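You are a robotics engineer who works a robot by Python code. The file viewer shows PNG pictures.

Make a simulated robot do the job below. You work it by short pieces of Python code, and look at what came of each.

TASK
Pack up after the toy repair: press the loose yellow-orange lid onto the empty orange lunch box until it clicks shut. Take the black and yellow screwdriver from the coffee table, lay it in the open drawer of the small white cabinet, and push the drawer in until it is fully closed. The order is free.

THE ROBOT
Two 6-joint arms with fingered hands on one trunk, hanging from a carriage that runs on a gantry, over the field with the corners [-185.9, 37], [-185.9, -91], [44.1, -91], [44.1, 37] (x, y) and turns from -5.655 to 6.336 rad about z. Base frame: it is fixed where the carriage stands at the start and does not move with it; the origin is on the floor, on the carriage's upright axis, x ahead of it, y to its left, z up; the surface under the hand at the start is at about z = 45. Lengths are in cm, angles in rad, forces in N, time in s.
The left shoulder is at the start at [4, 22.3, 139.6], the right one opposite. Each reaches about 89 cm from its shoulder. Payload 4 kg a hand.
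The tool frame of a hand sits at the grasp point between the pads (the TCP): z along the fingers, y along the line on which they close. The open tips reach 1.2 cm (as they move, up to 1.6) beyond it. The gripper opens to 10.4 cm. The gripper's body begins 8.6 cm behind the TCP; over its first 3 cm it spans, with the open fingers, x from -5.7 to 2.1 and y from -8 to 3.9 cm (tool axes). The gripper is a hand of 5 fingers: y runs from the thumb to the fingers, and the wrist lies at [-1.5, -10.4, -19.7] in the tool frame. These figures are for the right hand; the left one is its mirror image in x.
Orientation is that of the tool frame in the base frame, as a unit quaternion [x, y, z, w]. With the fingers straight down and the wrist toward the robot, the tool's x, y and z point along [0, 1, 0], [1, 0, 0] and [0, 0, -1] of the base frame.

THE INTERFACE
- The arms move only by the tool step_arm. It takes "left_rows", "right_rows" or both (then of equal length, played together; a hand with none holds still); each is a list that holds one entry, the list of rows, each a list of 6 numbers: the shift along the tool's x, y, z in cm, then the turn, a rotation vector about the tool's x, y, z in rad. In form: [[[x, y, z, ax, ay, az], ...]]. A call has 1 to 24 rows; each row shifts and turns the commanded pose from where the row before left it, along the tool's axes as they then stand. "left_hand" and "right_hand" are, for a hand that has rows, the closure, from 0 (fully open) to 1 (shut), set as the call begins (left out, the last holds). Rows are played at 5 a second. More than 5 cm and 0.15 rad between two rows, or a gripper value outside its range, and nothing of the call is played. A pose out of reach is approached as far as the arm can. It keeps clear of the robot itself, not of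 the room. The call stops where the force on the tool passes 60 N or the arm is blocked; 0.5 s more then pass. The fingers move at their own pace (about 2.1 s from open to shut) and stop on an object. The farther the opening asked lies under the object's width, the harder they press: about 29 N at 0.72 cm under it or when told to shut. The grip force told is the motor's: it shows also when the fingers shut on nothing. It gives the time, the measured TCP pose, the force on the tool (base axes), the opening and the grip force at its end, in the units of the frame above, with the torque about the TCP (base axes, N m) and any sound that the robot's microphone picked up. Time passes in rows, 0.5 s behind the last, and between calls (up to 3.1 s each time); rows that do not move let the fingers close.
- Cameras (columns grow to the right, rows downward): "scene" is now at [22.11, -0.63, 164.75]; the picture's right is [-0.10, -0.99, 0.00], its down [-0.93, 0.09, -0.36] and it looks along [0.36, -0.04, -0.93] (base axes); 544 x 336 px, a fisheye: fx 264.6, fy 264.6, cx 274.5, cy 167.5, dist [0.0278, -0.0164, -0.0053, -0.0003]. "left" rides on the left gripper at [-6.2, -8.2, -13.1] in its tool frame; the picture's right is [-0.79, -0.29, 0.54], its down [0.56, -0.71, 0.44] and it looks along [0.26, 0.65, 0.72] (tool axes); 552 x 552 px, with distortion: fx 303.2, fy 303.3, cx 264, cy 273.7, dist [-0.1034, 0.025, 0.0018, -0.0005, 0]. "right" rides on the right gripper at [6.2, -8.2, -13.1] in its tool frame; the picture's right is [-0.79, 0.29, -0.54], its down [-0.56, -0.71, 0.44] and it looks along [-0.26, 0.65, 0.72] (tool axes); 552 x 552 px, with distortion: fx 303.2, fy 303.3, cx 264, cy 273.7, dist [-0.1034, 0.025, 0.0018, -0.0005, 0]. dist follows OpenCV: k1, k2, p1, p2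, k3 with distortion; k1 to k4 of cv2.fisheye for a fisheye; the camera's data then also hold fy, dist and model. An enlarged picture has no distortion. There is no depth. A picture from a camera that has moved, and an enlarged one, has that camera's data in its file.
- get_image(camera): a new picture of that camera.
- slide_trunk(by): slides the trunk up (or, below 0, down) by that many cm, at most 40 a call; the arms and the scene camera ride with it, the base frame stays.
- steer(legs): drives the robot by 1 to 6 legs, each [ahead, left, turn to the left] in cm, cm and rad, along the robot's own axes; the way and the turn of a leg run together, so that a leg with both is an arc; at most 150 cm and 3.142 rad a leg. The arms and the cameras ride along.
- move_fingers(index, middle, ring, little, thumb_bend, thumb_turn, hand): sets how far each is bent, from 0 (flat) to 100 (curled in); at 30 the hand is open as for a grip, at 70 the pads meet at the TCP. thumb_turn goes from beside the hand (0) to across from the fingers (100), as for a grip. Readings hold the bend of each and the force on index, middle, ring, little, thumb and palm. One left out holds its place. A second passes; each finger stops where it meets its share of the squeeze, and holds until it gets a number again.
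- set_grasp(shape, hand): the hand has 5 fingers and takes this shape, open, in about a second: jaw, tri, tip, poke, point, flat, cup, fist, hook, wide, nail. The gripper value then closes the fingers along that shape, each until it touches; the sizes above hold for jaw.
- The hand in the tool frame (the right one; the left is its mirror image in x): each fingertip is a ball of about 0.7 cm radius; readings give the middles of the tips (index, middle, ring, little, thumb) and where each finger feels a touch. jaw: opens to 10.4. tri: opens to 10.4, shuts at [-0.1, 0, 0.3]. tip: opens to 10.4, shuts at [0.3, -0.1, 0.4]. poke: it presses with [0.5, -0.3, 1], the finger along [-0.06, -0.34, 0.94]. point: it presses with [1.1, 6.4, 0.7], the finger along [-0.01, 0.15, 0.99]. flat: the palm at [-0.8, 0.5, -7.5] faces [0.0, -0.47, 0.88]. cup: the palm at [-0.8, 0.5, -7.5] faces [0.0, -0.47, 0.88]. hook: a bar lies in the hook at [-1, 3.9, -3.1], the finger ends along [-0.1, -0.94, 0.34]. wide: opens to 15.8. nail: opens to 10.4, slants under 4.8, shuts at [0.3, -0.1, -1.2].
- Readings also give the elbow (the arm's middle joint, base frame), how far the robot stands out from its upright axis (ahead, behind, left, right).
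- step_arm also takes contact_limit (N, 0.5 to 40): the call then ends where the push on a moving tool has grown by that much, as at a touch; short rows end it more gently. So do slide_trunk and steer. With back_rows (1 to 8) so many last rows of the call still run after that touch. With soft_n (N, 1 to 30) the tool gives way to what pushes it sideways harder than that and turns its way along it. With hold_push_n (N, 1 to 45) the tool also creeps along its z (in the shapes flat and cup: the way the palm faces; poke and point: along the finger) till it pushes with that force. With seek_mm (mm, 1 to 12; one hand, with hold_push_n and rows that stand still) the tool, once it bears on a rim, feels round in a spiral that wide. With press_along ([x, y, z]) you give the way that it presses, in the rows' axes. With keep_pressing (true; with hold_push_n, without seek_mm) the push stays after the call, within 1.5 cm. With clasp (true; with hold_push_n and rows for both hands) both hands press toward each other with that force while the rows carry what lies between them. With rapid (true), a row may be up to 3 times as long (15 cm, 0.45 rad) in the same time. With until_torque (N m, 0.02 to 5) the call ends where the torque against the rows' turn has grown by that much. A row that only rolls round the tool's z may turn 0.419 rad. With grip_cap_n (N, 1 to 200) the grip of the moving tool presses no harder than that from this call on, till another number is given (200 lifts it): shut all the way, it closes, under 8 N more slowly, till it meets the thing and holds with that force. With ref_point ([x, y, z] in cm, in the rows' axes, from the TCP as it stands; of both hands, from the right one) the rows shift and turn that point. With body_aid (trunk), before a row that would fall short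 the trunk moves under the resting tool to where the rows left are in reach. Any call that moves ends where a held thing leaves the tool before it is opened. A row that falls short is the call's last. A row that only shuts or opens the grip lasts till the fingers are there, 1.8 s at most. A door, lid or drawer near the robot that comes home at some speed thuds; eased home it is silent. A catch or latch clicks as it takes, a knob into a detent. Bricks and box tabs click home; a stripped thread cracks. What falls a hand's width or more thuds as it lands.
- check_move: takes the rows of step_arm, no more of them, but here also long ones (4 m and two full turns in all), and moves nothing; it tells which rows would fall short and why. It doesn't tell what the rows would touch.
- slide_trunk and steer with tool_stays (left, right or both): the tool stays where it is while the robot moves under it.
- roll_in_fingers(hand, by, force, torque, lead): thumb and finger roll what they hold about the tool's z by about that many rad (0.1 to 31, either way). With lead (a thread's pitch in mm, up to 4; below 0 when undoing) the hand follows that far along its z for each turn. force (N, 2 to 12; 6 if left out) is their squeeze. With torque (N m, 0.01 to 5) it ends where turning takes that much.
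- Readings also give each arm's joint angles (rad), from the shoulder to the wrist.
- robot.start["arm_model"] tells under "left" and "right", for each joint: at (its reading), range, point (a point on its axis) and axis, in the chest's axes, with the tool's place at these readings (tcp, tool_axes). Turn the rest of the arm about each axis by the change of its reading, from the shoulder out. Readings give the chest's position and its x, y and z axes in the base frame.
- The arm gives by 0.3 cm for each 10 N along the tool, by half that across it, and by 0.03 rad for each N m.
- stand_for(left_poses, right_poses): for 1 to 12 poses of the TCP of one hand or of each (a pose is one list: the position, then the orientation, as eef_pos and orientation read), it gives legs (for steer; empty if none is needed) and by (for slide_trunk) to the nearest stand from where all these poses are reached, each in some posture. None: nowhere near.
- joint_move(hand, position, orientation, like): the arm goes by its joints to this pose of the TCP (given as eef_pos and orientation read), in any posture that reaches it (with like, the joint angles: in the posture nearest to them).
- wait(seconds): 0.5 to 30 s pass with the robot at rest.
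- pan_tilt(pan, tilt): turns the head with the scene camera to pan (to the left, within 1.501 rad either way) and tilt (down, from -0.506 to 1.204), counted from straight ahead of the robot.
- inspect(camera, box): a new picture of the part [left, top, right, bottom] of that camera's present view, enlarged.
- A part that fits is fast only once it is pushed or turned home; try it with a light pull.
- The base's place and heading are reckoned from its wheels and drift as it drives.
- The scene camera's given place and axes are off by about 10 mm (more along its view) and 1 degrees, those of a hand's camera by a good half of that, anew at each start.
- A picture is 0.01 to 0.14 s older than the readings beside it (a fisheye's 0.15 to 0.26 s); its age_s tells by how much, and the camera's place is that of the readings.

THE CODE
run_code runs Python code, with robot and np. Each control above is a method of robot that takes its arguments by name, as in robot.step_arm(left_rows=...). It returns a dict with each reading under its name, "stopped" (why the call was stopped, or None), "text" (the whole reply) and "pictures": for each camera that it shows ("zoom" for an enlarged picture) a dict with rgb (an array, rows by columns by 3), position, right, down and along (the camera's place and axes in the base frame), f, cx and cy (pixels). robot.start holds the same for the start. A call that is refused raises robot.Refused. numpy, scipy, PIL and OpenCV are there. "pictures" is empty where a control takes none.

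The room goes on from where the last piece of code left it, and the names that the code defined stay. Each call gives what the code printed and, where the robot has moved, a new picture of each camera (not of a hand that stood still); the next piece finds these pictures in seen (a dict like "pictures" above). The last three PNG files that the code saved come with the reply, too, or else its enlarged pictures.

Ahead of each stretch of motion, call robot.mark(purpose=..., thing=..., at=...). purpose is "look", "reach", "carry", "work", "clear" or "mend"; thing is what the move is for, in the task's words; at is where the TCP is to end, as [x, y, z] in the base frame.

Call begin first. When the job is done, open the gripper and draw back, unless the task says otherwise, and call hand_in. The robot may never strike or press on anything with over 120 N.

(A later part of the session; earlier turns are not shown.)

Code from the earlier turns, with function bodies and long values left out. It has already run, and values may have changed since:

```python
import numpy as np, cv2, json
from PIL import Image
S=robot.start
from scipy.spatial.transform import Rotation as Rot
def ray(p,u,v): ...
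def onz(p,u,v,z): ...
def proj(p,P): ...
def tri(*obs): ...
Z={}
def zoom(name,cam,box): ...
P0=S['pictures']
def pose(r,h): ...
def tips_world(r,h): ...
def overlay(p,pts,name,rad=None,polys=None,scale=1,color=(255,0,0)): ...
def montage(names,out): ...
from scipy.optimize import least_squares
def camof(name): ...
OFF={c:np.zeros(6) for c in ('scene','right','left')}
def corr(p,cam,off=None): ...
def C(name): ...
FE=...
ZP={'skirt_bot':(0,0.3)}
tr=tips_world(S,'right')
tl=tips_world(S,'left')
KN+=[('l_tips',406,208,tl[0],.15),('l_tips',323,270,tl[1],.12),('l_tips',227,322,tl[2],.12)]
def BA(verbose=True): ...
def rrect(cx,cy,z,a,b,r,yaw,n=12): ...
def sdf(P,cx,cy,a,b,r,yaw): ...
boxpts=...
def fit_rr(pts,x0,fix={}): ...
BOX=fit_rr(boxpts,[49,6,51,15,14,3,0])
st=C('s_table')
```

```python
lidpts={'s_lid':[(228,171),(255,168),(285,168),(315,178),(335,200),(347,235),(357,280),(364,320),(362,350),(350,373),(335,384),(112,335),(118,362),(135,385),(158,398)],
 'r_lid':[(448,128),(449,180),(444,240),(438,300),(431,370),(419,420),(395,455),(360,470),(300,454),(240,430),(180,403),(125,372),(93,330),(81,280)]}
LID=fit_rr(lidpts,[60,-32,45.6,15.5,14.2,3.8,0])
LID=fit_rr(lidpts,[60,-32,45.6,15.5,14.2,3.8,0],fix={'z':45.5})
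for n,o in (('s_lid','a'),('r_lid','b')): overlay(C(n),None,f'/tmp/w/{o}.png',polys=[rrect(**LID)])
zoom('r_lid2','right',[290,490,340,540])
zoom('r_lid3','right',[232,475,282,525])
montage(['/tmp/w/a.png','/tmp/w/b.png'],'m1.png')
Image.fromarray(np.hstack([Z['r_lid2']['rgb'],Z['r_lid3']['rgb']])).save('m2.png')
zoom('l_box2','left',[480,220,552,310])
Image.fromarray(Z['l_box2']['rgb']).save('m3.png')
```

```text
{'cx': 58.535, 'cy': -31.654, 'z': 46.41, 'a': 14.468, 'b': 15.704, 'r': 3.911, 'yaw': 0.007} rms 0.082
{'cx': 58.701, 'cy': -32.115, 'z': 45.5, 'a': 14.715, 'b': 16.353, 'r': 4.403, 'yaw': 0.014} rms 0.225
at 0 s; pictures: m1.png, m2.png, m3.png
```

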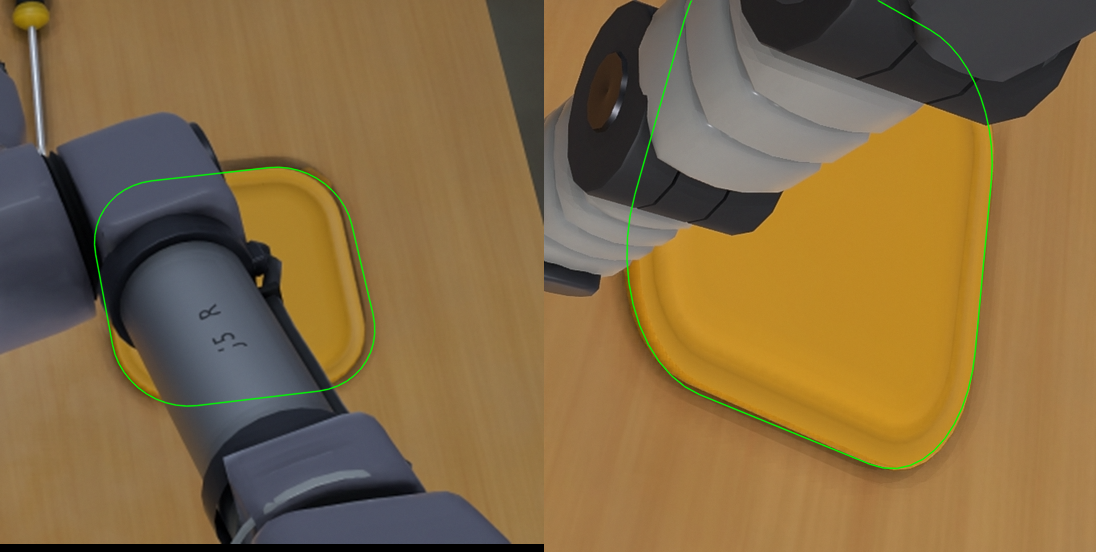

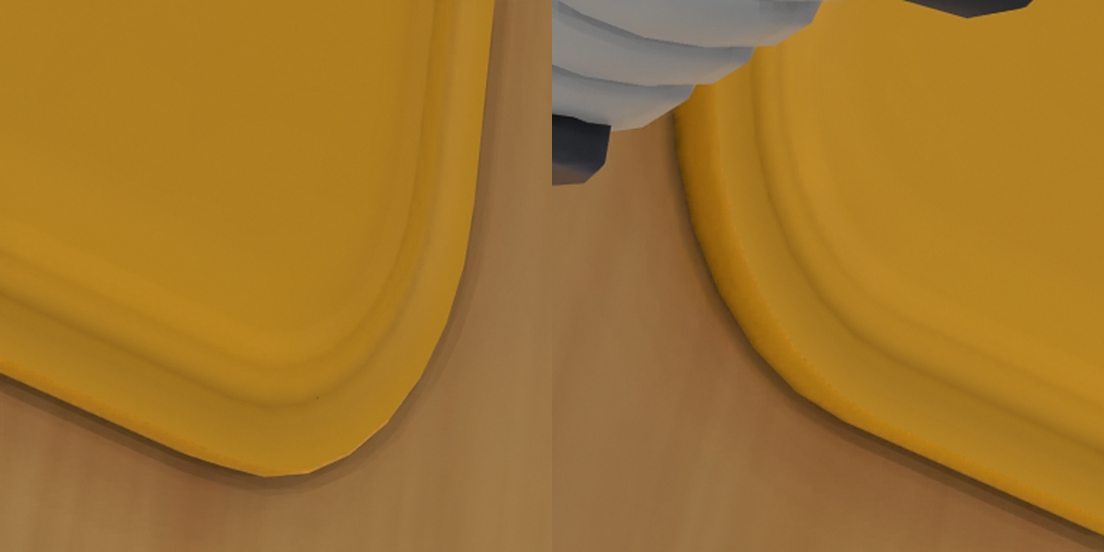

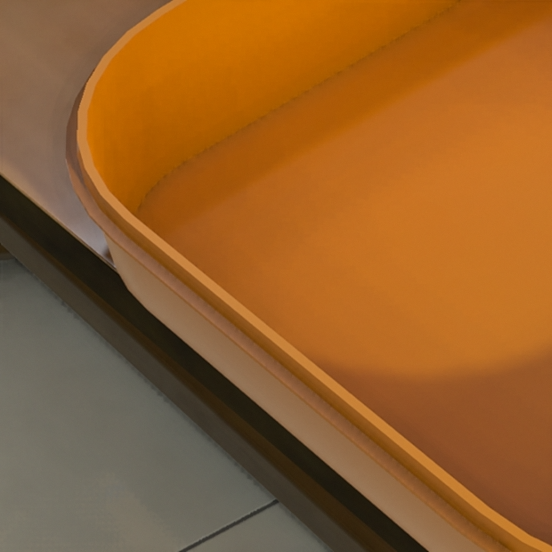

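```python
AM=S['arm_model']
def fk(h,q,chest=None,full=False):
    m=AM[h];R=np.eye(3);t=np.zeros(3);pts=[]
    for i in range(7):
        a=np.array(m['axis'][i]);p=np.array(m['point'][i]);pts.append(R@p+t)
        if np.linalg.norm(a)<.5: continue
        Ri=Rot.from_rotvec(a/np.linalg.norm(a)*(q[i]-m['at'][i])).as_matrix()
        t=t+R@(p-Ri@p);R=R@Ri
    P=R@np.array(m['tcp'])+t;T=R@np.array(m['tool_axes']).T
    if chest is not None:
        c,yaw=chest;Rc=Rot.from_euler('z',yaw).as_matrix();P=Rc@P+c;T=Rc@T;pts=[Rc@p+c for p in pts]
    return (P,T,np.array(pts)) if full else (P,T)
IDX=[0,1,3,4,5,6]
def ik(h,P,R,chest,q0,bounded=True):
    rg=np.array(AM[h]['range'])[IDX]
    def res(x):
        q=np.zeros(7);q[IDX]=x;p,T=fk(h,q,chest)
        return np.r_[p-P,30*(Rot.from_matrix(T)*R.inv()).as_rotvec()]
    x0=np.clip(np.array(q0,float)[IDX],rg[:,0]+1e-4,rg[:,1]-1e-4)
    s=least_squares(res,x0,bounds=(rg[:,0],rg[:,1])) if bounded else least_squares(res,x0)
    q=np.zeros(7);q[IDX]=s.x
    return q,float(np.linalg.norm(s.fun))
R0=Rot.from_matrix(np.array([[0,1,0],[1,0,0],[0,0,-1.]]).T)
def Rz(a): return Rot.from_euler('z',a)
qA=[0.3,0.1,0,1.0,0,-0.5,0];qB=[0.3,0.1,0,1.0,2.8,0.5,-2.8]
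for hgt in (115,110,105):
    ch=(np.array([0,0,hgt]),0)
    print(hgt)
    for nm,P,R in [('start',[57.5,-9.2,71.3],R0),('abovelid',[58.5,-31.7,56],R0),('lid',[58.5,-31.7,44.5],R0),('mid',[54,-13,58],Rz(.8)*R0),('box',[48.6,5.9,50],Rz(np.pi/2)*R0),('box-',[48.6,5.9,50],Rz(-np.pi/2)*R0),('press',[48.6,5.9,52],Rz(.8)*R0)]:
        a=ik('right',np.array(P),R,ch,qA);b=ik('right',np.array(P),R,ch,qB)
        print(' ',nm,a[0],round(a[1],2),'|',b[0],round(b[1],2))
print(robot.stand_for(right_poses=[[58.5,-31.7,44.5]+list(R0.as_quat()),[48.6,5.9,50]+list((Rz(np.pi/2)*R0).as_quat())]))
```

```text
115
  start [ 0.33 -0.4   0.    1.47 -0.38 -1.18  0.04] 1.87 | [ 0.32 -0.2   0.    1.57  2.86  1.25 -3.  ] 4.34
  abovelid [ 0.34  0.09  0.    1.07  0.12 -0.77 -0.06] 0.0 | [ 0.37  0.13  0.    0.99  2.86  0.68 -2.9 ] 9.93
  lid [ 0.64  0.07  0.    0.22  0.35 -0.21 -0.34] 1.96 | [ 0.7   0.17  0.    0.03  2.86  0.03 -2.87] 6.12
  mid [ 0.29 -0.14  0.    1.29  0.34 -1.13 -0.87] 0.0 | [ 0.76 -0.13  0.    0.03  2.39  0.04 -3.  ] 18.07
  box [ 0.71 -0.35  0.    0.26  0.47 -0.89 -1.63] 0.7 | [ 0.71 -0.35  0.    0.26  0.47 -0.89 -1.63] 0.7
  box- [ 0.65 -0.4   0.    0.03 -0.92 -1.01  2.42] 13.95 | [ 0.71 -0.4   0.    0.26  2.32  1.28 -0.94] 7.56
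  press [ 0.31 -0.4   0.    0.88  0.16 -0.75 -0.86] 3.06 | [ 0.7  -0.36  0.    0.03  2.4   0.14 -3.  ] 9.12
110
  start [ 0.39 -0.4   0.    1.56 -0.35 -1.33 -0.  ] 2.89 | [ 0.37 -0.21  0.    1.66  2.86  1.39 -3.  ] 5.14
  abovelid [ 0.31  0.1   0.    1.28  0.12 -0.94 -0.04] 0.0 | [ 0.31  0.12  0.    1.26  2.86  0.9  -2.94] 10.86
  lid [ 0.47  0.08  0.    0.65  0.17 -0.48 -0.13] 0.0 | [ 0.75  0.16  0.    0.03  2.86  0.11 -2.89] 6.57
  mid [ 0.28 -0.16  0.    1.46  0.31 -1.28 -0.81] 0.0 | [ 0.85 -0.18  0.    0.03  2.43  0.21 -3.  ] 20.88
  box [ 0.5  -0.4   0.    0.78  0.31 -1.21 -1.49] 0.0 | [ 0.89 -0.36  0.    0.03  0.54 -0.88 -1.64] 1.74
  box- [ 0.74 -0.4   0.    0.03 -0.79 -1.12  2.31] 14.85 | [ 0.82 -0.4   0.    0.18  2.39  1.34 -0.95] 7.2
  press [ 0.27 -0.4   0.    1.1   0.18 -0.95 -0.86] 5.01 | [ 0.77 -0.4   0.    0.03  2.43  0.26 -3.  ] 11.68
105
  start [ 0.47 -0.4   0.    1.63 -0.34 -1.48 -0.02] 3.65 | [ 0.44 -0.22  0.    1.73  2.86  1.54 -3.  ] 5.81
  abovelid [ 0.31  0.11  0.    1.44  0.12 -1.1  -0.02] 0.0 | [ 0.3   0.11  0.    1.44  2.86  1.08 -2.99] 11.54
  lid [ 0.36  0.09  0.    1.    0.13 -0.71 -0.07] 0.0 | [ 0.41  0.13  0.    0.86  2.86  0.6  -2.89] 9.57
  mid [ 0.29 -0.18  0.    1.6   0.28 -1.43 -0.76] 0.0 | [ 0.95 -0.22  0.    0.03  2.49  0.43 -3.  ] 23.5
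  box [ 0.46 -0.4   0.    0.99  0.32 -1.39 -1.45] 1.68 | [ 0.46 -0.4   0.    0.99  0.32 -1.39 -1.45] 1.68
  box- [ 0.84 -0.4   0.    0.03 -0.67 -1.24  2.22] 16.1 | [ 0.97 -0.4   0.    0.03  2.47  1.38 -0.95] 7.76
  press [ 0.26 -0.4   0.    1.28  0.2  -1.13 -0.84] 6.72 | [ 0.83 -0.4   0.    0.03  2.49  0.33 -3.  ] 14.49
{'stopped': None, 'text': 'legs: [[0.0, 0.0, 0.262]]\nby: -40.0', 'legs': [[0.0, 0.0, 0.262]], 'by': -40.0, 'pictures': {}}
at 0 s; pictures: scene
```

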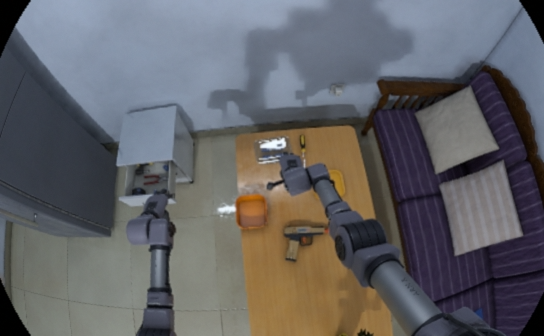

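```python
poses=[('abovelid',[58.5,-31.7,55],R0),('lid',[58.5,-31.7,44.3],R0),('mid',[54,-13,58],Rz(.8)*R0),('abox',[48.6,5.9,56],Rz(np.pi/2)*R0),('box',[48.6,5.9,49.5],Rz(np.pi/2)*R0),('press',[48.6,5.9,52],Rz(np.pi/2)*R0)]
rg=np.array(AM['right']['range'])[IDX]
for (x,y,yaw,h) in [(0,10,0,106),(6,10,0,110),(8,8,0,112),(8,12,0,112),(5,0,.26,110),(8,5,.1,112),(12,10,0,114)]:
    ch=(np.array([x,y,h]),yaw);out=[]
    for nm,P,R in poses:
        q,e=ik('right',np.array(P),R,ch,qA)
        m=np.minimum(q[IDX]-rg[:,0],rg[:,1]-q[IDX])
        out.append(f"{nm} e{e:.1f} j1 {q[1]:.2f} el {q[3]:.2f} w {q[5]:.2f}")
    print((x,y,yaw,h),' | '.join(out))
```

```text
(0, 10, 0, 106) abovelid e0.0 j1 0.32 el 1.27 w -0.99 | lid e0.0 j1 0.26 el 0.75 w -0.62 | mid e0.0 j1 0.10 el 1.59 w -1.41 | abox e0.0 j1 -0.30 el 1.40 w -1.70 | box e0.0 j1 -0.26 el 1.17 w -1.50 | press e0.0 j1 -0.28 el 1.27 w -1.58
(6, 10, 0, 110) abovelid e0.0 j1 0.35 el 1.39 w -0.91 | lid e0.0 j1 0.27 el 0.88 w -0.57 | mid e0.0 j1 0.11 el 1.71 w -1.34 | abox e0.0 j1 -0.33 el 1.52 w -1.66 | box e0.0 j1 -0.28 el 1.28 w -1.46 | press e0.0 j1 -0.30 el 1.38 w -1.54
(8, 8, 0, 112) abovelid e0.0 j1 0.31 el 1.42 w -0.87 | lid e0.0 j1 0.23 el 0.90 w -0.53 | mid e0.0 j1 0.05 el 1.72 w -1.30 | abox e0.0 j1 -0.38 el 1.50 w -1.60 | box e0.0 j1 -0.32 el 1.25 w -1.40 | press e0.0 j1 -0.34 el 1.36 w -1.48
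(8, 12, 0, 112) abovelid e0.0 j1 0.39 el 1.36 w -0.84 | lid e0.0 j1 0.30 el 0.80 w -0.51 | mid e0.0 j1 0.17 el 1.70 w -1.28 | abox e0.0 j1 -0.29 el 1.55 w -1.64 | box e0.0 j1 -0.24 el 1.30 w -1.44 | press e0.0 j1 -0.26 el 1.41 w -1.52
(5, 0, 0.26, 110) abovelid e0.0 j1 0.43 el 1.65 w -0.87 | lid e0.0 j1 0.31 el 1.20 w -0.56 | mid e0.0 j1 0.13 el 1.87 w -1.22 | abox e0.0 j1 -0.31 el 1.59 w -1.53 | box e0.0 j1 -0.26 el 1.36 w -1.34 | press e0.0 j1 -0.28 el 1.46 w -1.41
(8, 5, 0.1, 112) abovelid e0.0 j1 0.36 el 1.53 w -0.85 | lid e0.0 j1 0.26 el 1.05 w -0.52 | mid e0.0 j1 0.08 el 1.80 w -1.25 | abox e0.0 j1 -0.37 el 1.55 w -1.56 | box e0.0 j1 -0.31 el 1.31 w -1.36 | press e0.0 j1 -0.33 el 1.41 w -1.44
(12, 10, 0, 114) abovelid e0.0 j1 0.37 el 1.46 w -0.79 | lid e0.0 j1 0.28 el 0.93 w -0.48 | mid e0.0 j1 0.12 el 1.77 w -1.24 | abox e0.0 j1 -0.35 el 1.59 w -1.59 | box e0.0 j1 -0.29 el 1.34 w -1.39 | press e0.0 j1 -0.31 el 1.44 w -1.47
at 0 s; pictures: none, as the robot has not moved
```

```python
def show(r,hs=('right',)):
    print('stopped:',r['stopped'],'t',r.get('clock'),'base',r.get('robot x, y, heading'),'chest',r.get('chest position'))
    for h in hs:
        print(h,'pos',r[h+'_eef_pos'],'q',r[h+'_orientation'],'F',r[h+'_wrist_force'],'T',r[h+'_torque'],'w',r[h+'_grip_width'],'gf',r[h+'_grasp_force'])
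        print('  tips',r[h+'_fingertips'],'ff',r[h+'_finger forces'],'bend',r[h+'_bend']);print('  joints',r[h+'_joint angles'])
    for k in r:
        if 'sound' in k or 'hear' in k: print(k,r[k])
robot.mark(purpose='reach',thing='yellow-orange lid',at=[58.5,-31.7,56])
r=robot.steer(legs=[[6,11,0]]);show(r,('right','left'))
r=robot.joint_move(hand='right',position=[58.5,-31.7,86],orientation=list(R0.as_quat()),like=[0.3,0.4,0,1.2,0.1,-0.8,0]);show(r)
r=robot.set_grasp(shape='wide',hand='right');show(r)
print(r['text'])
```

```text
stopped: None t 1.6 base [6.34, 11.3, 0.0] chest [6.1, 10.97, 139.67]
right pos [63.54, 1.67, 71.32] q [0.707, 0.708, 0.0, 0.0] F [-0.3, -0.1, -1.3] T [-0.01, -0.04, -0.01] w 10.37 gf 0.1
  tips [[1.08, 5.81, 0.27], [-0.98, 5.98, 0.43], [-3.1, 5.88, 0.03], [-5.51, 5.51, -1.82], [-0.03, -5.92, 0.3]] ff [0.1, 0.0, 0.0, 0.1, 0.0, 0.0] bend [30.0, 30.0, 30.0, 30.0, 30.0, 98.0]
  joints [0.569, -0.086, 0.0, 0.377, 2.861, 0.312, -2.88]
left pos [51.02, 44.15, 77.39] q [0.707, 0.707, 0.001, 0.0] F [0.1, -0.5, 0.3] T [0.0, 0.0, 0.03] w 10.35 gf 0.1
  tips [[-1.11, 5.74, 0.31], [1.0, 5.94, 0.4], [3.08, 5.86, -0.04], [5.5, 5.54, -1.79], [-0.02, -5.92, 0.13]] ff [0.0, 0.1, 0.0, 0.0, 0.0, 0.1] bend [30.0, 30.0, 30.0, 30.0, 30.0, 98.0]
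  joints [-0.065, 0.15, 0.0, 1.457, 0.168, -0.749, -0.024]
stopped: None t 5.1 base [6.37, 11.34, 0.0] chest [6.12, 10.97, 139.68]
right pos [58.49, -31.68, 86.04] q [0.706, 0.708, 0.002, 0.002] F [0.6, -0.4, 0.1] T [0.01, 0.0, -0.01] w 10.37 gf 0.1
  tips [[1.08, 5.81, 0.27], [-0.98, 5.98, 0.43], [-3.1, 5.88, 0.03], [-5.51, 5.51, -1.82], [-0.03, -5.92, 0.3]] ff [0.0, 0.0, 0.0, 0.0, 0.1, 0.1] bend [30.0, 30.0, 30.0, 30.0, 30.0, 98.0]
  joints [0.14, 0.382, 0.0, 1.431, 0.419, -0.932, -0.068]
stopped: None t 6.0 base [6.36, 11.34, 0.0] chest [6.12, 10.98, 139.68]
right pos [58.51, -31.63, 86.02] q [0.706, 0.709, 0.002, 0.002] F [0.2, 0.5, 0.3] T [-0.03, 0.01, -0.03] w 15.58 gf 0.2
  tips [[1.36, 8.28, -1.6], [-1.09, 8.52, -1.49], [-3.46, 8.37, -1.74], [-5.84, 7.42, -3.44], [-0.02, -8.45, -1.4]] ff [0.0, 0.1, 0.0, 0.0, 0.0, 0.0] bend [13.0, 15.0, 12.0, 1.0, 0.0, 96.0]
  joints [0.14, 0.38, 0.0, 1.429, 0.419, -0.932, -0.07]
clock: 6.0
left_eef_pos: [51.04, 44.14, 77.37]
left_orientation: [0.707, 0.707, 0.001, 0.0]
left_wrist_force: [0.1, 0.5, 0.2]
left_torque: [-0.03, 0.0, -0.01]
left_grip_width: 10.35
left_grasp_force: 0.0
left_shape: jaw
left_bend: [30.0, 30.0, 30.0, 30.0, 30.0, 98.0]
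left_finger forces: [0.1, 0.0, 0.0, 0.0, 0.0, 0.0]
left_fingertips: [[-1.11, 5.74, 0.31], [1.0, 5.94, 0.4], [3.08, 5.86, -0.04], [5.5, 5.54, -1.79], [-0.02, -5.92, 0.13]]
left_joint angles: [-0.065, 0.15, 0.0, 1.457, 0.168, -0.749, -0.024]
left_elbow: [10.99, 38.39, 105.53]
right_eef_pos: [58.51, -31.63, 86.02]
right_orientation: [0.706, 0.709, 0.002, 0.002]
right_wrist_force: [0.2, 0.5, 0.3]
right_torque: [-0.03, 0.01, -0.03]
right_grip_width: 15.58
right_grasp_force: 0.2
right_shape: wide
right_bend: [13.0, 15.0, 12.0, 1.0, 0.0, 96.0]
right_finger forces: [0.0, 0.1, 0.0, 0.0, 0.0, 0.0]
right_fingertips: [[1.36, 8.28, -1.6], [-1.09, 8.52, -1.49], [-3.46, 8.37, -1.74], [-5.84, 7.42, -3.44], [-0.02, -8.45, -1.4]]
right_joint angles: [0.14, 0.38, 0.0, 1.429, 0.419, -0.932, -0.07]
right_elbow: [17.67, -23.98, 108.51]
trunk travel left (down, up): [-56.9, 23.1]
robot x, y, heading: [6.36, 11.34, 0.0]
stands out: [62.3, 9.4, 39.4, 49.2]
chest position: [6.12, 10.98, 139.68]
chest axes: [[1.0, 0.0002, 0.0], [-0.0002, 1.0, 0.0], [0.0, 0.0, 1.0]]
head pan, tilt: [-0.101, 1.201]
at 6 s; pictures: scene, right, left
```

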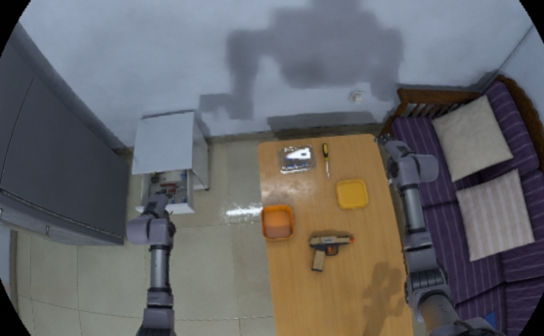

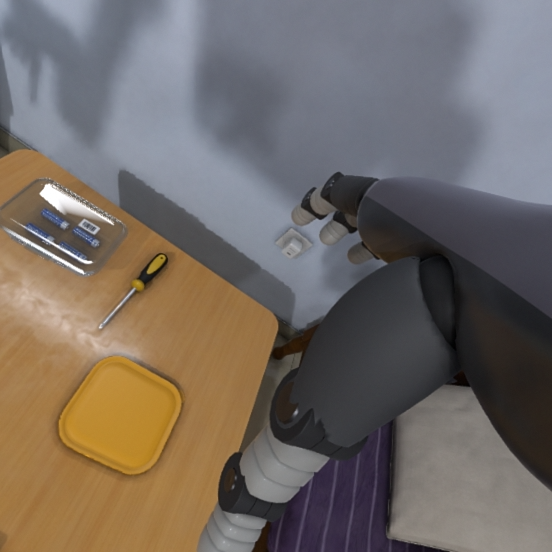

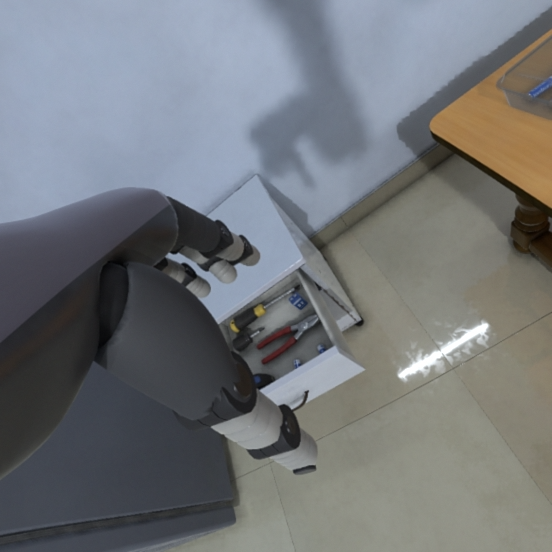

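```python
S1=r;P1=dict(seen)
Z['r_full1']=seen['right'];Z['l_full1']=seen['left'];Z['s_full1']=seen['scene']
Z['r_full0']=P0['right'];Z['l_full0']=P0['left'];Z['s_full0']=P0['scene']
zoom('r_lid1','right',[48,345,192,489])
zoom('s_lid1','scene',[322,164,382,224])
zoom('r_sd1','right',[85,240,185,340])
zoom('s_sd1','scene',[276,130,340,194])
zoom('r_bat1','right',[0,165,130,295])
zoom('s_box1','scene',[248,192,308,252])
zoom('l_dr1','left',[215,255,375,415])
zoom('s_dr1','scene',[128,150,204,226])
def mont(names,out):
    H=max(Z[n]['rgb'].shape[0] for n in names)
    Image.fromarray(np.hstack([np.pad(Z[n]['rgb'],((0,H-Z[n]['rgb'].shape[0]),(0,600-Z[n]['rgb'].shape[1]),(0,0))) for n in names]).astype(np.uint8)).save(out)
mont(['r_lid1','s_lid1','s_box1'],'m1.png');mont(['r_sd1','s_sd1','r_bat1'],'m2.png');mont(['l_dr1','s_dr1'],'m3.png')
```

```text
at 6 s; pictures: m1.png, m2.png, m3.png
```

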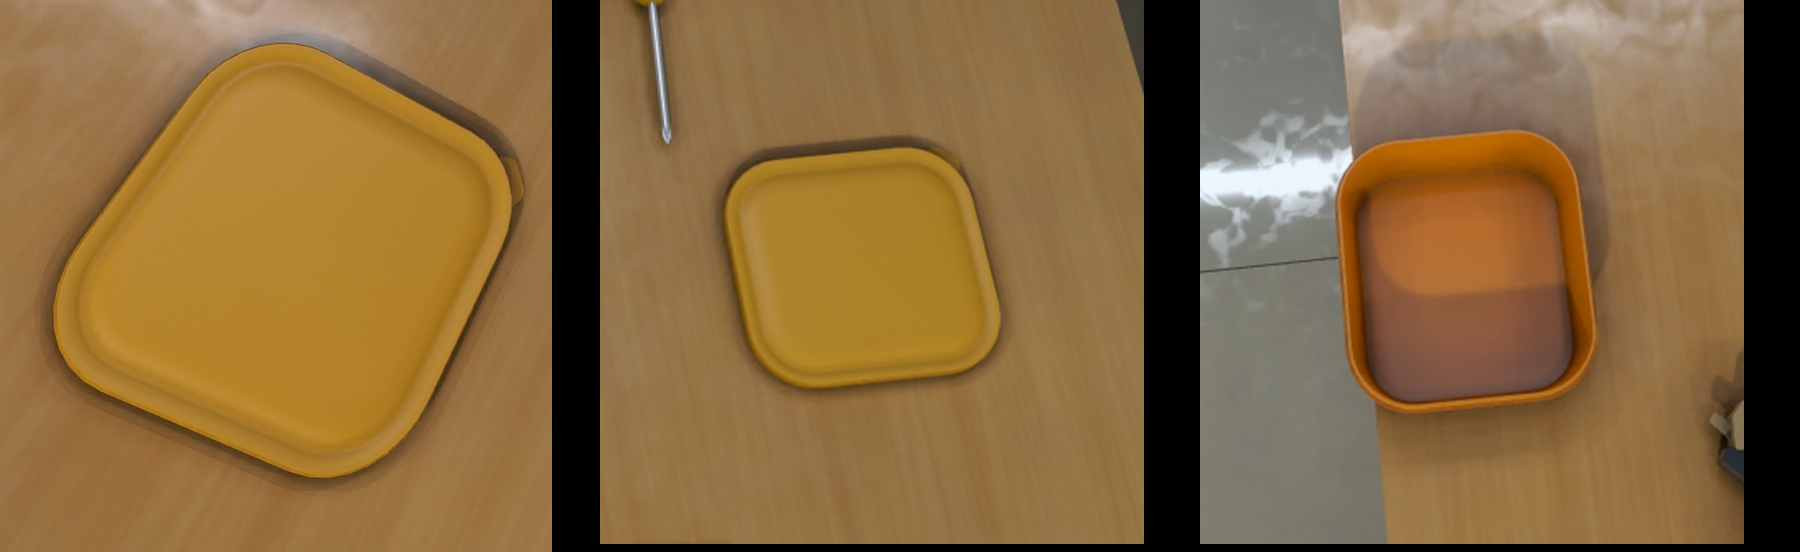

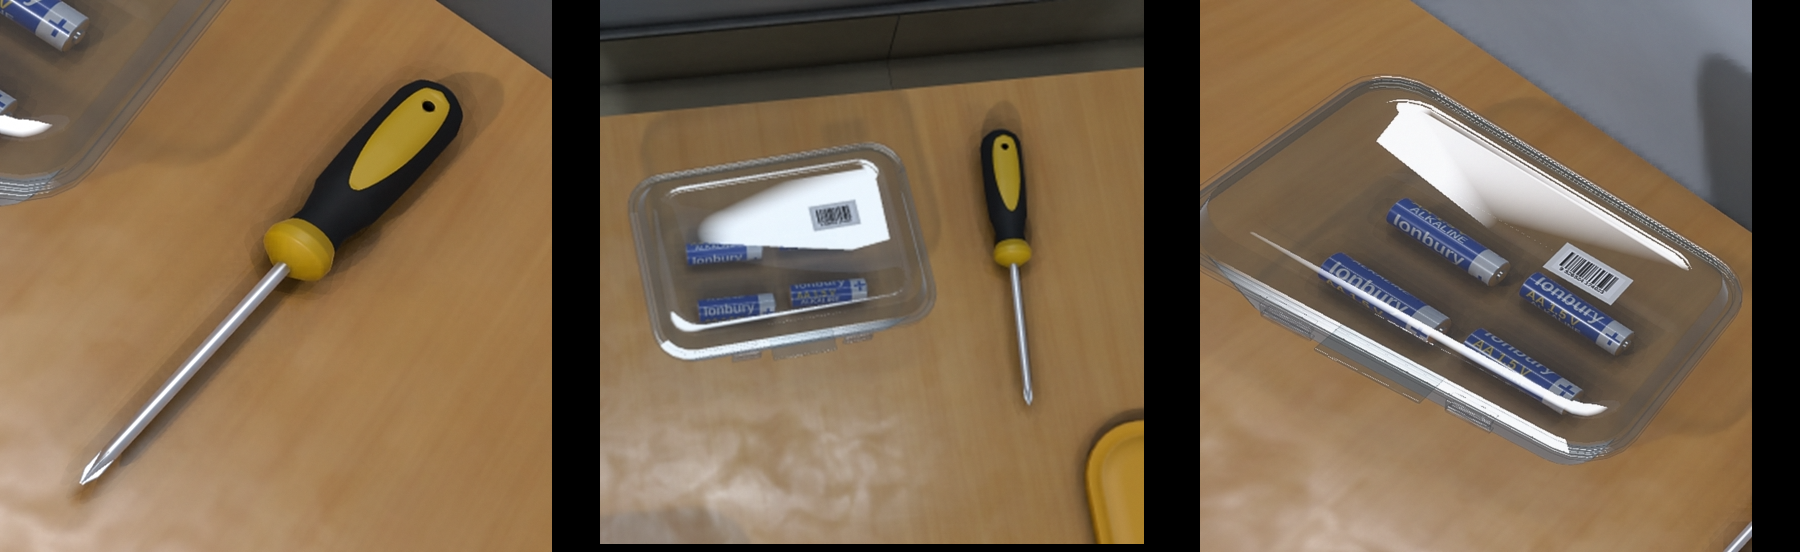

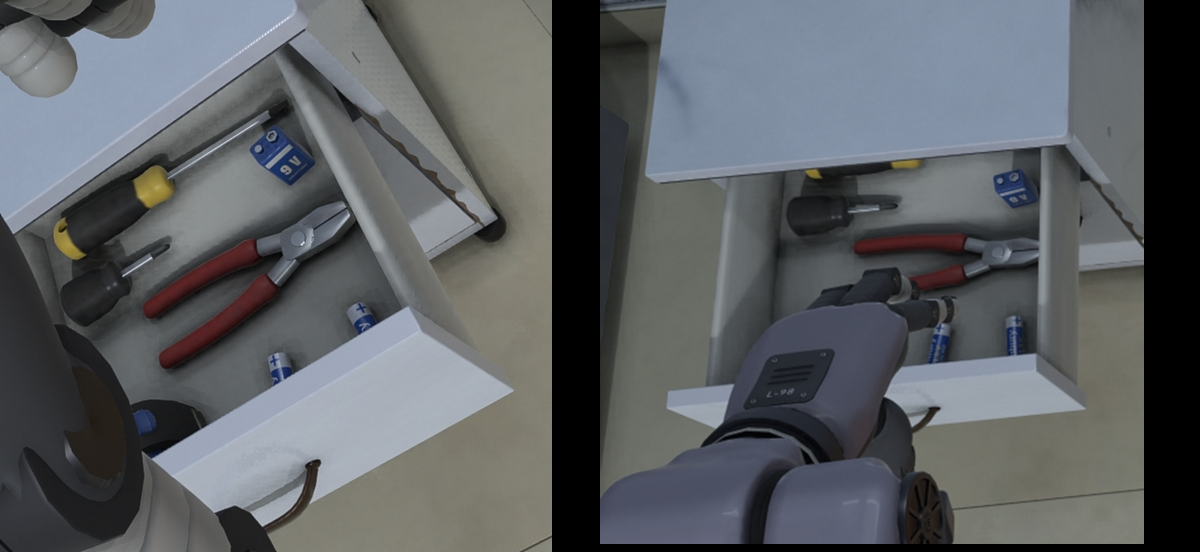

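```python
from scipy.ndimage import map_coordinates, gaussian_filter
EP={n:(1 if n.endswith('1') else 0) for n in Z}
CUR=1
DR={0:np.zeros(3),1:np.zeros(3)}   # drift of each stand into the present one
DRC=np.array([10.,5.,0])
_zoom=zoom
def zoom(name,cam,box):
    z=robot.inspect(camera=cam,box=box)['pictures']['zoom']; Z[name]=z; EP[name]=CUR
    return z
def corr2(n,off,dr):
    q=corr(Z[n],camof(n),off)
    if np.any(dr):
        c,s=np.cos(dr[2]),np.sin(dr[2]);R=np.array([[c,-s,0],[s,c,0],[0,0,1]])
        q['position']=R@(q['position']-DRC)+DRC+[dr[0],dr[1],0]
        for k in('right','down','along'): q[k]=R@q[k]
    return q
def C(n): return corr2(n,OFF[camof(n)],DR[EP[n]])
def rays(p,uv):
    uv=np.array(uv,float).reshape(-1,2);f=p['f'];fy=p.get('fy',f)
    if 'dist' not in p: xy=(uv-[p['cx'],p['cy']])/[f,fy]
    else:
        K=np.array([[f,0,p['cx']],[0,fy,p['cy']],[0,0,1.]])
        xy=(cv2.fisheye.undistortPoints(uv[None],K,np.array(p['dist'],float)) if p['model']=='fisheye' else cv2.undistortPointsIter(uv[:,None],K,np.array(p['dist'],float),None,None,(3,100,1e-9))).reshape(-1,2)
    return np.array(p['position']),xy[:,:1]*p['right']+xy[:,1:]*p['down']+p['along']
def onzs(p,uv,z):
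    o,D=rays(p,uv);return o+D*((z-o[2])/D[:,2])[:,None]
def yellow_mask(rgb,seed,thr=None):
    a=gaussian_filter(rgb.astype(float),(1,1,0));sat=(a[...,0]-a[...,2])/(a[...,0]+1)
    return sat
def edge_pts(n,poly3d,half=12,step=4,sign=-1,mingrad=0.012):
    p=C(n);q=proj(p,poly3d);q=np.vstack([q,q[:1]])
    d=np.r_[0,np.cumsum(np.linalg.norm(np.diff(q,axis=0),axis=1))]
    t=np.arange(0,d[-1],step);Q=np.stack([np.interp(t,d,q[:,0]),np.interp(t,d,q[:,1])],1)
    T=np.roll(Q,-1,0)-np.roll(Q,1,0);N=np.stack([T[:,1],-T[:,0]],1);N/=np.linalg.norm(N,axis=1)[:,None]
    if np.mean(np.sum((Q-Q.mean(0))*N,1))<0:N=-N
    sat=yellow_mask(Z[n]['rgb'],None);H,W=sat.shape;out=[]
    s=np.arange(-half,half+.01,.25)
    for c,nv in zip(Q,N):
        L=c+s[:,None]*nv
        if L.min()<1 or L[:,0].max()>W-2 or L[:,1].max()>H-2: continue
        g=sign*np.gradient(map_coordinates(sat,[L[:,1],L[:,0]],order=1),.25)
        g=gaussian_filter(g,2);i=np.argmax(g)
        if g[i]>mingrad and 2<i<len(s)-3: out.append(L[i])
    return np.array(out)
def drawpts(n,uv,out,polys=None):
    overlay(C(n),None,out,polys=polys);im=np.array(Image.open(out))
    for u,v in uv: cv2.circle(im,(int(u*16),int(v*16)),16,(255,0,0),-1,cv2.LINE_AA,4)
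    Image.fromarray(im).save(out)
FE['barcode']+=[('s_sd1',235,215),('r_bat1',387,273)]
FE['hole']+=[('r_sd1',428,106),('s_sd1',405,147)]
FE['collar']+=[('r_sd1',299,249),('s_sd1',412,253)]
FE['sdtip']=[('r_sd',190,490),('r_sd1',82,484),('s_sd1',429,405)]
FE['plus1']+=[('r_bat1',414,336)]
FE['plus2']+=[('s_sd1',259,287)]
FE['pliers']+=[('l_dr1',298,239),('s_dr1',398,254)]
FE['dr_br']+=[('l_dr1',513,391),('s_dr1',486,408)]
FE['dr_tr']=[('l_dr',303,335),('l_dr1',409,308),('s_dr1',435,354)]
FE['dr_tl']=[('s_dr',69,355),('s_dr1',67,392)]
FE['cab_fr']+=[('l_dr1',298,11),('s_dr1',468,133)]
FE['caster_f']+=[('l_dr1',491,228)]
FE['9v']=[('l_dr',229,166),('l_dr1',272,136),('s_dr1',415,175),('s_dr',424,151)]
LID=dict(cx=58.5,cy=-31.65,z=46.,a=14.45,b=15.7,r=3.9,yaw=0.007)
E={}
for n,o in (('r_lid1','a'),('s_lid1','b')):
    E[n]=edge_pts(n,rrect(**LID),half=20);drawpts(n,E[n],f'/tmp/w/{o}.png',[rrect(**LID)])
montage(['/tmp/w/a.png','/tmp/w/b.png'],'m1.png')
```

```text
at 6 s; pictures: a.png, b.png, m1.png
```

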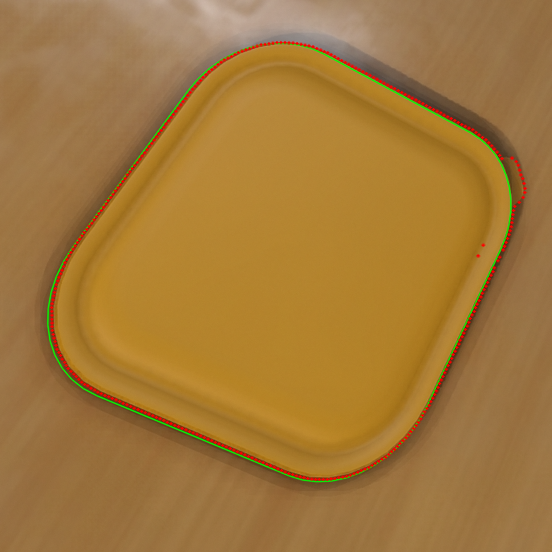

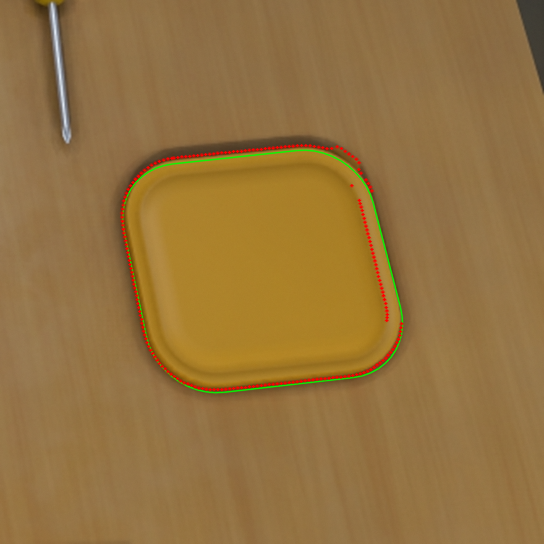

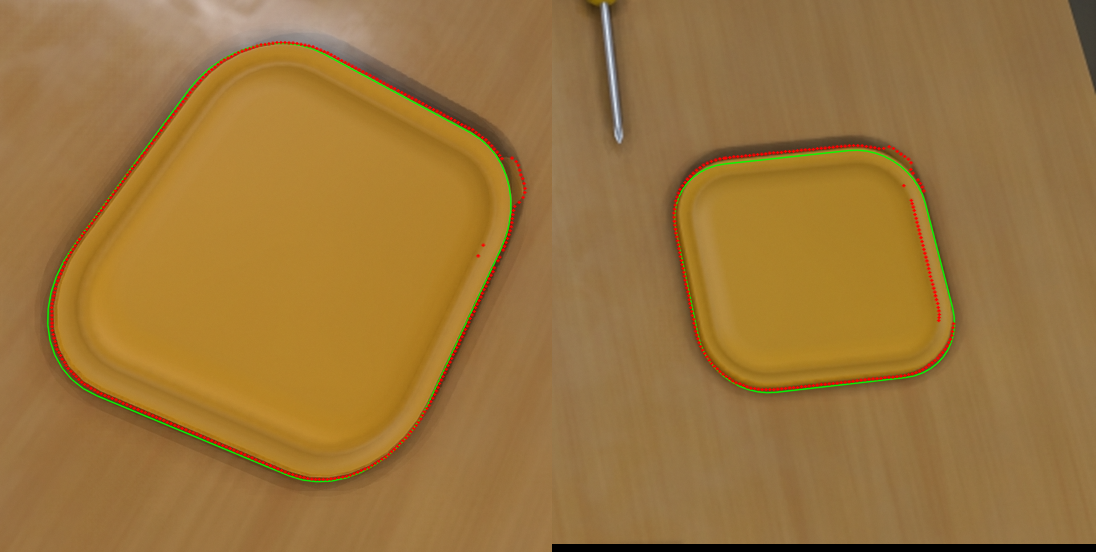

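```python
def dropbox(uv,boxes):
    uv=np.array(uv,float);k=np.ones(len(uv),bool)
    for l,t,r_,b in boxes: k&=~((uv[:,0]>l)&(uv[:,0]<r_)&(uv[:,1]>t)&(uv[:,1]<b))
    return uv[k]
SH={'lid':dict(x=np.array([58.5,-31.65,46.,14.45,15.7,3.9,0.007,0.8]),obs={},zb=45.),
    'box':dict(x=np.array([48.6,5.9,51.,15.1,13.8,3.7,0.,0.]),obs={},zb=None)}
SH['lid']['obs']={'r_lid1':dropbox(E['r_lid1'],[(470,145,552,262)]),'s_lid1':np.vstack([dropbox(E['s_lid1'],[(325,130,420,325)]),[(372,190),(381,225),(391,270),(399,305)]]),'r_lid':np.array(lidpts['r_lid'],float),'s_lid':np.array(lidpts['s_lid'],float)}
SH['box']['obs']={k:np.array(v,float) for k,v in boxpts.items()}
SH['box']['obs']['s_box1']=np.array([(136,205),(140,260),(145,320),(150,365),(165,398),(145,168),(170,148),(200,140),(260,134),(320,129),(355,143),(376,180),(386,250),(395,320),(390,360),(370,388),(215,411),(270,406),(330,401)],float)
def BA(verbose=True):
    names=list(FE);cams=['scene','right','left'];eps=[e for e in DR if e!=CUR];shs=list(SH)
    X0=[tri(*[(C(n),u,v) for n,u,v in FE[k]])[0] for k in names]
    sp={'scene':np.array([.8,.8,1.3,.014,.014,.014]),'right':np.array([.5,.5,.7,.009,.009,.009]),'left':np.array([.5,.5,.7,.009,.009,.009])}
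    i1=18+3*len(eps);i2=i1+8*len(shs)
    def res(x,detail=False):
        off={c:x[6*i:6*i+6] for i,c in enumerate(cams)}
        dr={e:x[18+3*i:21+3*i] for i,e in enumerate(eps)};dr[CUR]=np.zeros(3)
        X=x[i2:].reshape(-1,3);r=[];lab=[];cc={}
        def g(n):
            if n not in cc: cc[n]=corr2(n,off[camof(n)],dr[EP[n]])
            return cc[n]
        for c in cams: r+=list(off[c]/sp[c]);lab+=[c]*6
        for e in eps: r+=list(dr[e]/np.array([.5,.5,.008]));lab+=['dr']*3
        for k,P in zip(names,X):
            for n,u,v in FE[k]:
                p=g(n);s=max(1.5,p['f']*0.0015)
                r+=list((proj(p,P)[0]-[u,v])/s);lab+=[k+':'+n]*2
            if k in ZP: r.append((P[2]-ZP[k][0])/ZP[k][1]);lab.append(k+':z')
        for n,u,v,P,s in KN:
            p=corr(Z[n],camof(n),off[camof(n)]);d=(P-p['position'])@p['along']
            r+=list((proj(p,P)[0]-[u,v])*d/p['f']/s);lab+=['kn:'+n]*2
        for i,k in enumerate(shs):
            cx,cy,z,a,b,rr,yaw,h=x[i1+8*i:i1+8*i+8]
            if SH[k]['zb'] is None: r.append(h/.01);lab.append(k+'h')
            else: r+=[(z-h-SH[k]['zb'])/SH[k].get('szb',.4),(h-.9)/.4];lab+=[k+'zb',k+'h']
            for n,uv in SH[k]['obs'].items():
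                p=g(n);d=sdf(onzs(p,uv,z),cx,cy,a,b,rr,yaw)
                if SH[k]['zb'] is not None: d=np.minimum(d,sdf(onzs(p,uv,z-h),cx,cy,a,b,rr,yaw))
                s=(0.12 if camof(n)=='scene' else 0.06)*max(1,np.sqrt(len(uv)/10))
                r+=list(d/s);lab+=[k+':'+n]*len(uv)
        return (np.array(r),lab) if detail else np.array(r)
    x0=np.concatenate([OFF[c] for c in cams]+[DR[e] for e in eps]+[SH[k]['x'] for k in shs]+X0)
    sol=least_squares(res,x0,loss='soft_l1',f_scale=1.5,x_scale='jac',max_nfev=30)
    x=sol.x
    for i,c in enumerate(cams): OFF[c]=x[6*i:6*i+6]
    for i,e in enumerate(eps): DR[e]=x[18+3*i:21+3*i]
    for i,k in enumerate(shs): SH[k]['x']=x[i1+8*i:i1+8*i+8]
    PT={k:P for k,P in zip(names,x[i2:].reshape(-1,3))}
    if verbose:
        sd=np.sqrt(np.diag(np.linalg.inv(sol.jac.T@sol.jac)))
        for i,c in enumerate(cams): print(c,OFF[c][:3],np.degrees(OFF[c][3:]),'sd',sd[6*i:6*i+3],np.degrees(sd[6*i+3:6*i+6]))
        for e in eps: print('drift',e,DR[e][:2],np.degrees(DR[e][2]).round(2))
        for i,k in enumerate(shs): print(k,SH[k]['x'],'yaw deg',np.degrees(SH[k]['x'][6]).round(2),'sd',sd[i1+8*i:i1+8*i+8])
        for j,k in enumerate(names): print(k,PT[k],sd[i2+3*j:i2+3*j+3])
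        r,lab=res(x,True);print('rms',np.sqrt(np.mean(r**2)),[(l,round(float(a),1)) for l,a in zip(lab,r) if abs(a)>2])
    return PT
PT=BA()
```

```text
scene [-0.44 -0.57 -0.36] [0.81 0.71 0.15] sd [0.45 0.52 0.23] [0.25 0.21 0.13]
right [-0.38 -0.11  0.84] [ 0.35 -0.02 -0.05] sd [0.1  0.11 0.27] [0.26 0.18 0.12]
left [ 0.24 -0.07 -0.07] [-0.03 -0.51  0.55] sd [0.13 0.1  0.26] [0.15 0.24 0.13]
drift 0 [0.1  0.19] -0.08
lid [ 58.91 -31.68  46.08  14.43  15.61   3.99   0.     0.82] yaw deg 0.06 sd [0.27 0.15 0.21 0.06 0.07 0.09 0.01 0.16]
box [48.86  6.06 50.88 15.19 13.85  3.68 -0.02  0.  ] yaw deg -1.16 sd [0.23 0.13 0.33 0.09 0.08 0.11 0.01 0.01]
barcode [ 79.46 -10.16  51.41] [0.24 0.15 0.22]
hole [ 84.85 -22.54  47.83] [0.25 0.17 0.23]
plus1 [ 80.16 -11.57  46.75] [0.25 0.16 0.23]
plus2 [ 76.48 -11.86  46.89] [0.28 0.18 0.29]
plus3 [75.51 -5.88 46.58] [0.28 0.17 0.3 ]
collar [ 77.98 -21.99  46.43] [0.27 0.17 0.27]
cab_br [115.38  45.42  44.95] [0.46 0.26 0.41]
cab_fr [81.59 45.5  44.99] [0.37 0.15 0.48]
screw1 [110.    46.58  27.72] [0.54 0.34 0.51]
skirt_top [117.57  33.02   8.45] [0.74 0.35 0.73]
skirt_bot [117.93  33.05   0.07] [0.53 0.35 0.29]
pliers [76.53 55.5  31.22] [0.46 0.29 0.79]
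caster_f [83.47 47.3   2.41] [0.62 0.3  1.24]
dr_br [61.87 48.15 29.23] [0.33 0.21 0.76]
sdtip [ 67.73 -21.25  46.38] [0.25 0.16 0.24]
dr_tr [63.05 48.09 43.77] [0.32 0.18 0.58]
dr_tl [63.46 77.37 42.99] [0.97 1.75 3.02]
9v [82.33 53.1  34.83] [0.44 0.23 0.64]
rms 0.29620399005215614 [('box:l_box', -2.1), ('box:l_box', 2.7)]
at 6 s; pictures: none, as the robot has not moved
```

```python
robot.mark(purpose='reach',thing='yellow-orange lid',at=[58.5,-31.7,56.4])
r=robot.slide_trunk(by=-29.6,tool_stays='left');show(r,('right','left'))
```

```text
stopped: None t 10.9 base [6.36, 11.34, 0.0] chest [6.03, 10.81, 110.29]
right pos [58.55, -31.67, 56.52] q [0.706, 0.709, 0.002, 0.002] F [-0.3, 0.7, -0.4] T [0.03, -0.01, 0.01] w 15.75 gf 0.2
  tips [[1.44, 8.42, -1.64], [-1.03, 8.65, -1.64], [-3.44, 8.55, -2.0], [-5.95, 7.82, -3.99], [0.02, -8.43, -1.43]] ff [0.0, 0.1, 0.0, 0.0, 0.1, 0.0] bend [12.0, 14.0, 10.0, 0.0, 0.0, 96.0]
  joints [0.143, 0.38, 0.0, 1.422, 0.419, -0.929, -0.072]
left pos [51.04, 44.15, 77.44] q [0.707, 0.707, 0.001, 0.0] F [0.0, -0.4, 1.3] T [0.01, 0.0, -0.03] w 10.37 gf 0.0
  tips [[-1.11, 5.74, 0.31], [1.0, 5.94, 0.4], [3.08, 5.86, -0.04], [5.5, 5.54, -1.79], [-0.02, -5.92, 0.13]] ff [0.0, 0.1, 0.0, 0.0, 0.1, 0.1] bend [30.0, 30.0, 30.0, 30.0, 30.0, 98.0]
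  joints [0.051, 0.386, 0.0, 2.271, 0.318, -1.637, 0.246]
at 11 s; pictures: scene, right
```

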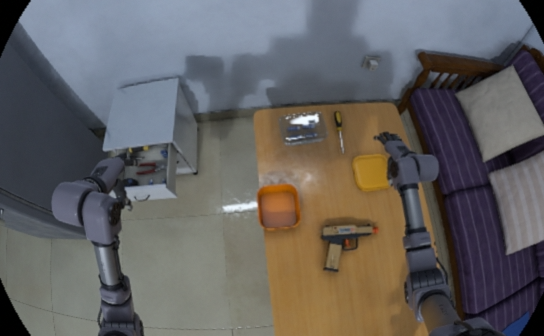

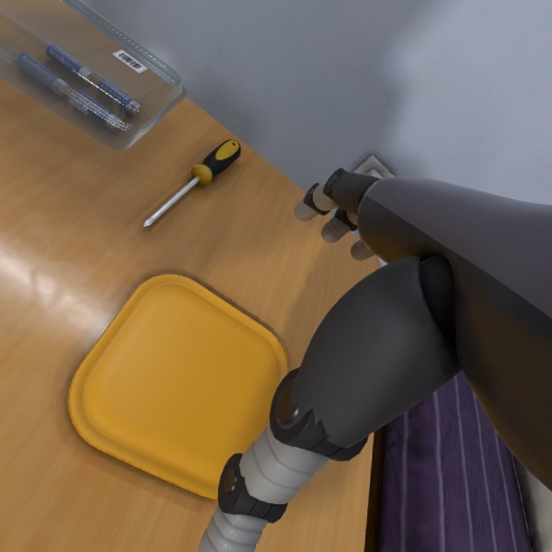

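```python
S2=r
zoom('r_lid2','right',[58,262,298,502])
zoom('r_sd2','right',[135,125,250,240])
zoom('r_bat2','right',[70,20,190,140])
zoom('s_box2','scene',[248,176,308,236])
zoom('s_sd2','scene',[280,98,352,170])
zoom('s_lid2','scene',[344,130,414,200])
zoom('r_tips2','right',[280,165,390,275])
for n,o in (('r_lid2','a'),('s_lid2','b')):
    L_=SH['lid']['x'];E[n]=edge_pts(n,rrect(*L_[:7]),half=14);drawpts(n,E[n],f'/tmp/w/{o}.png',[rrect(*L_[:7])])
overlay(C('s_box2'),None,'/tmp/w/c.png',polys=[rrect(*SH['box']['x'][:7])])
overlay(C('r_tips2'),tips_world(r,'right'),'/tmp/w/d.png',0.7)
montage(['/tmp/w/a.png','/tmp/w/b.png','/tmp/w/c.png'],'m1.png')
mont(['r_sd2','r_bat2','s_sd2'],'m2.png')
montage(['/tmp/w/d.png'],'m3.png')
```

```text
at 11 s; pictures: m1.png, m2.png, m3.png
```

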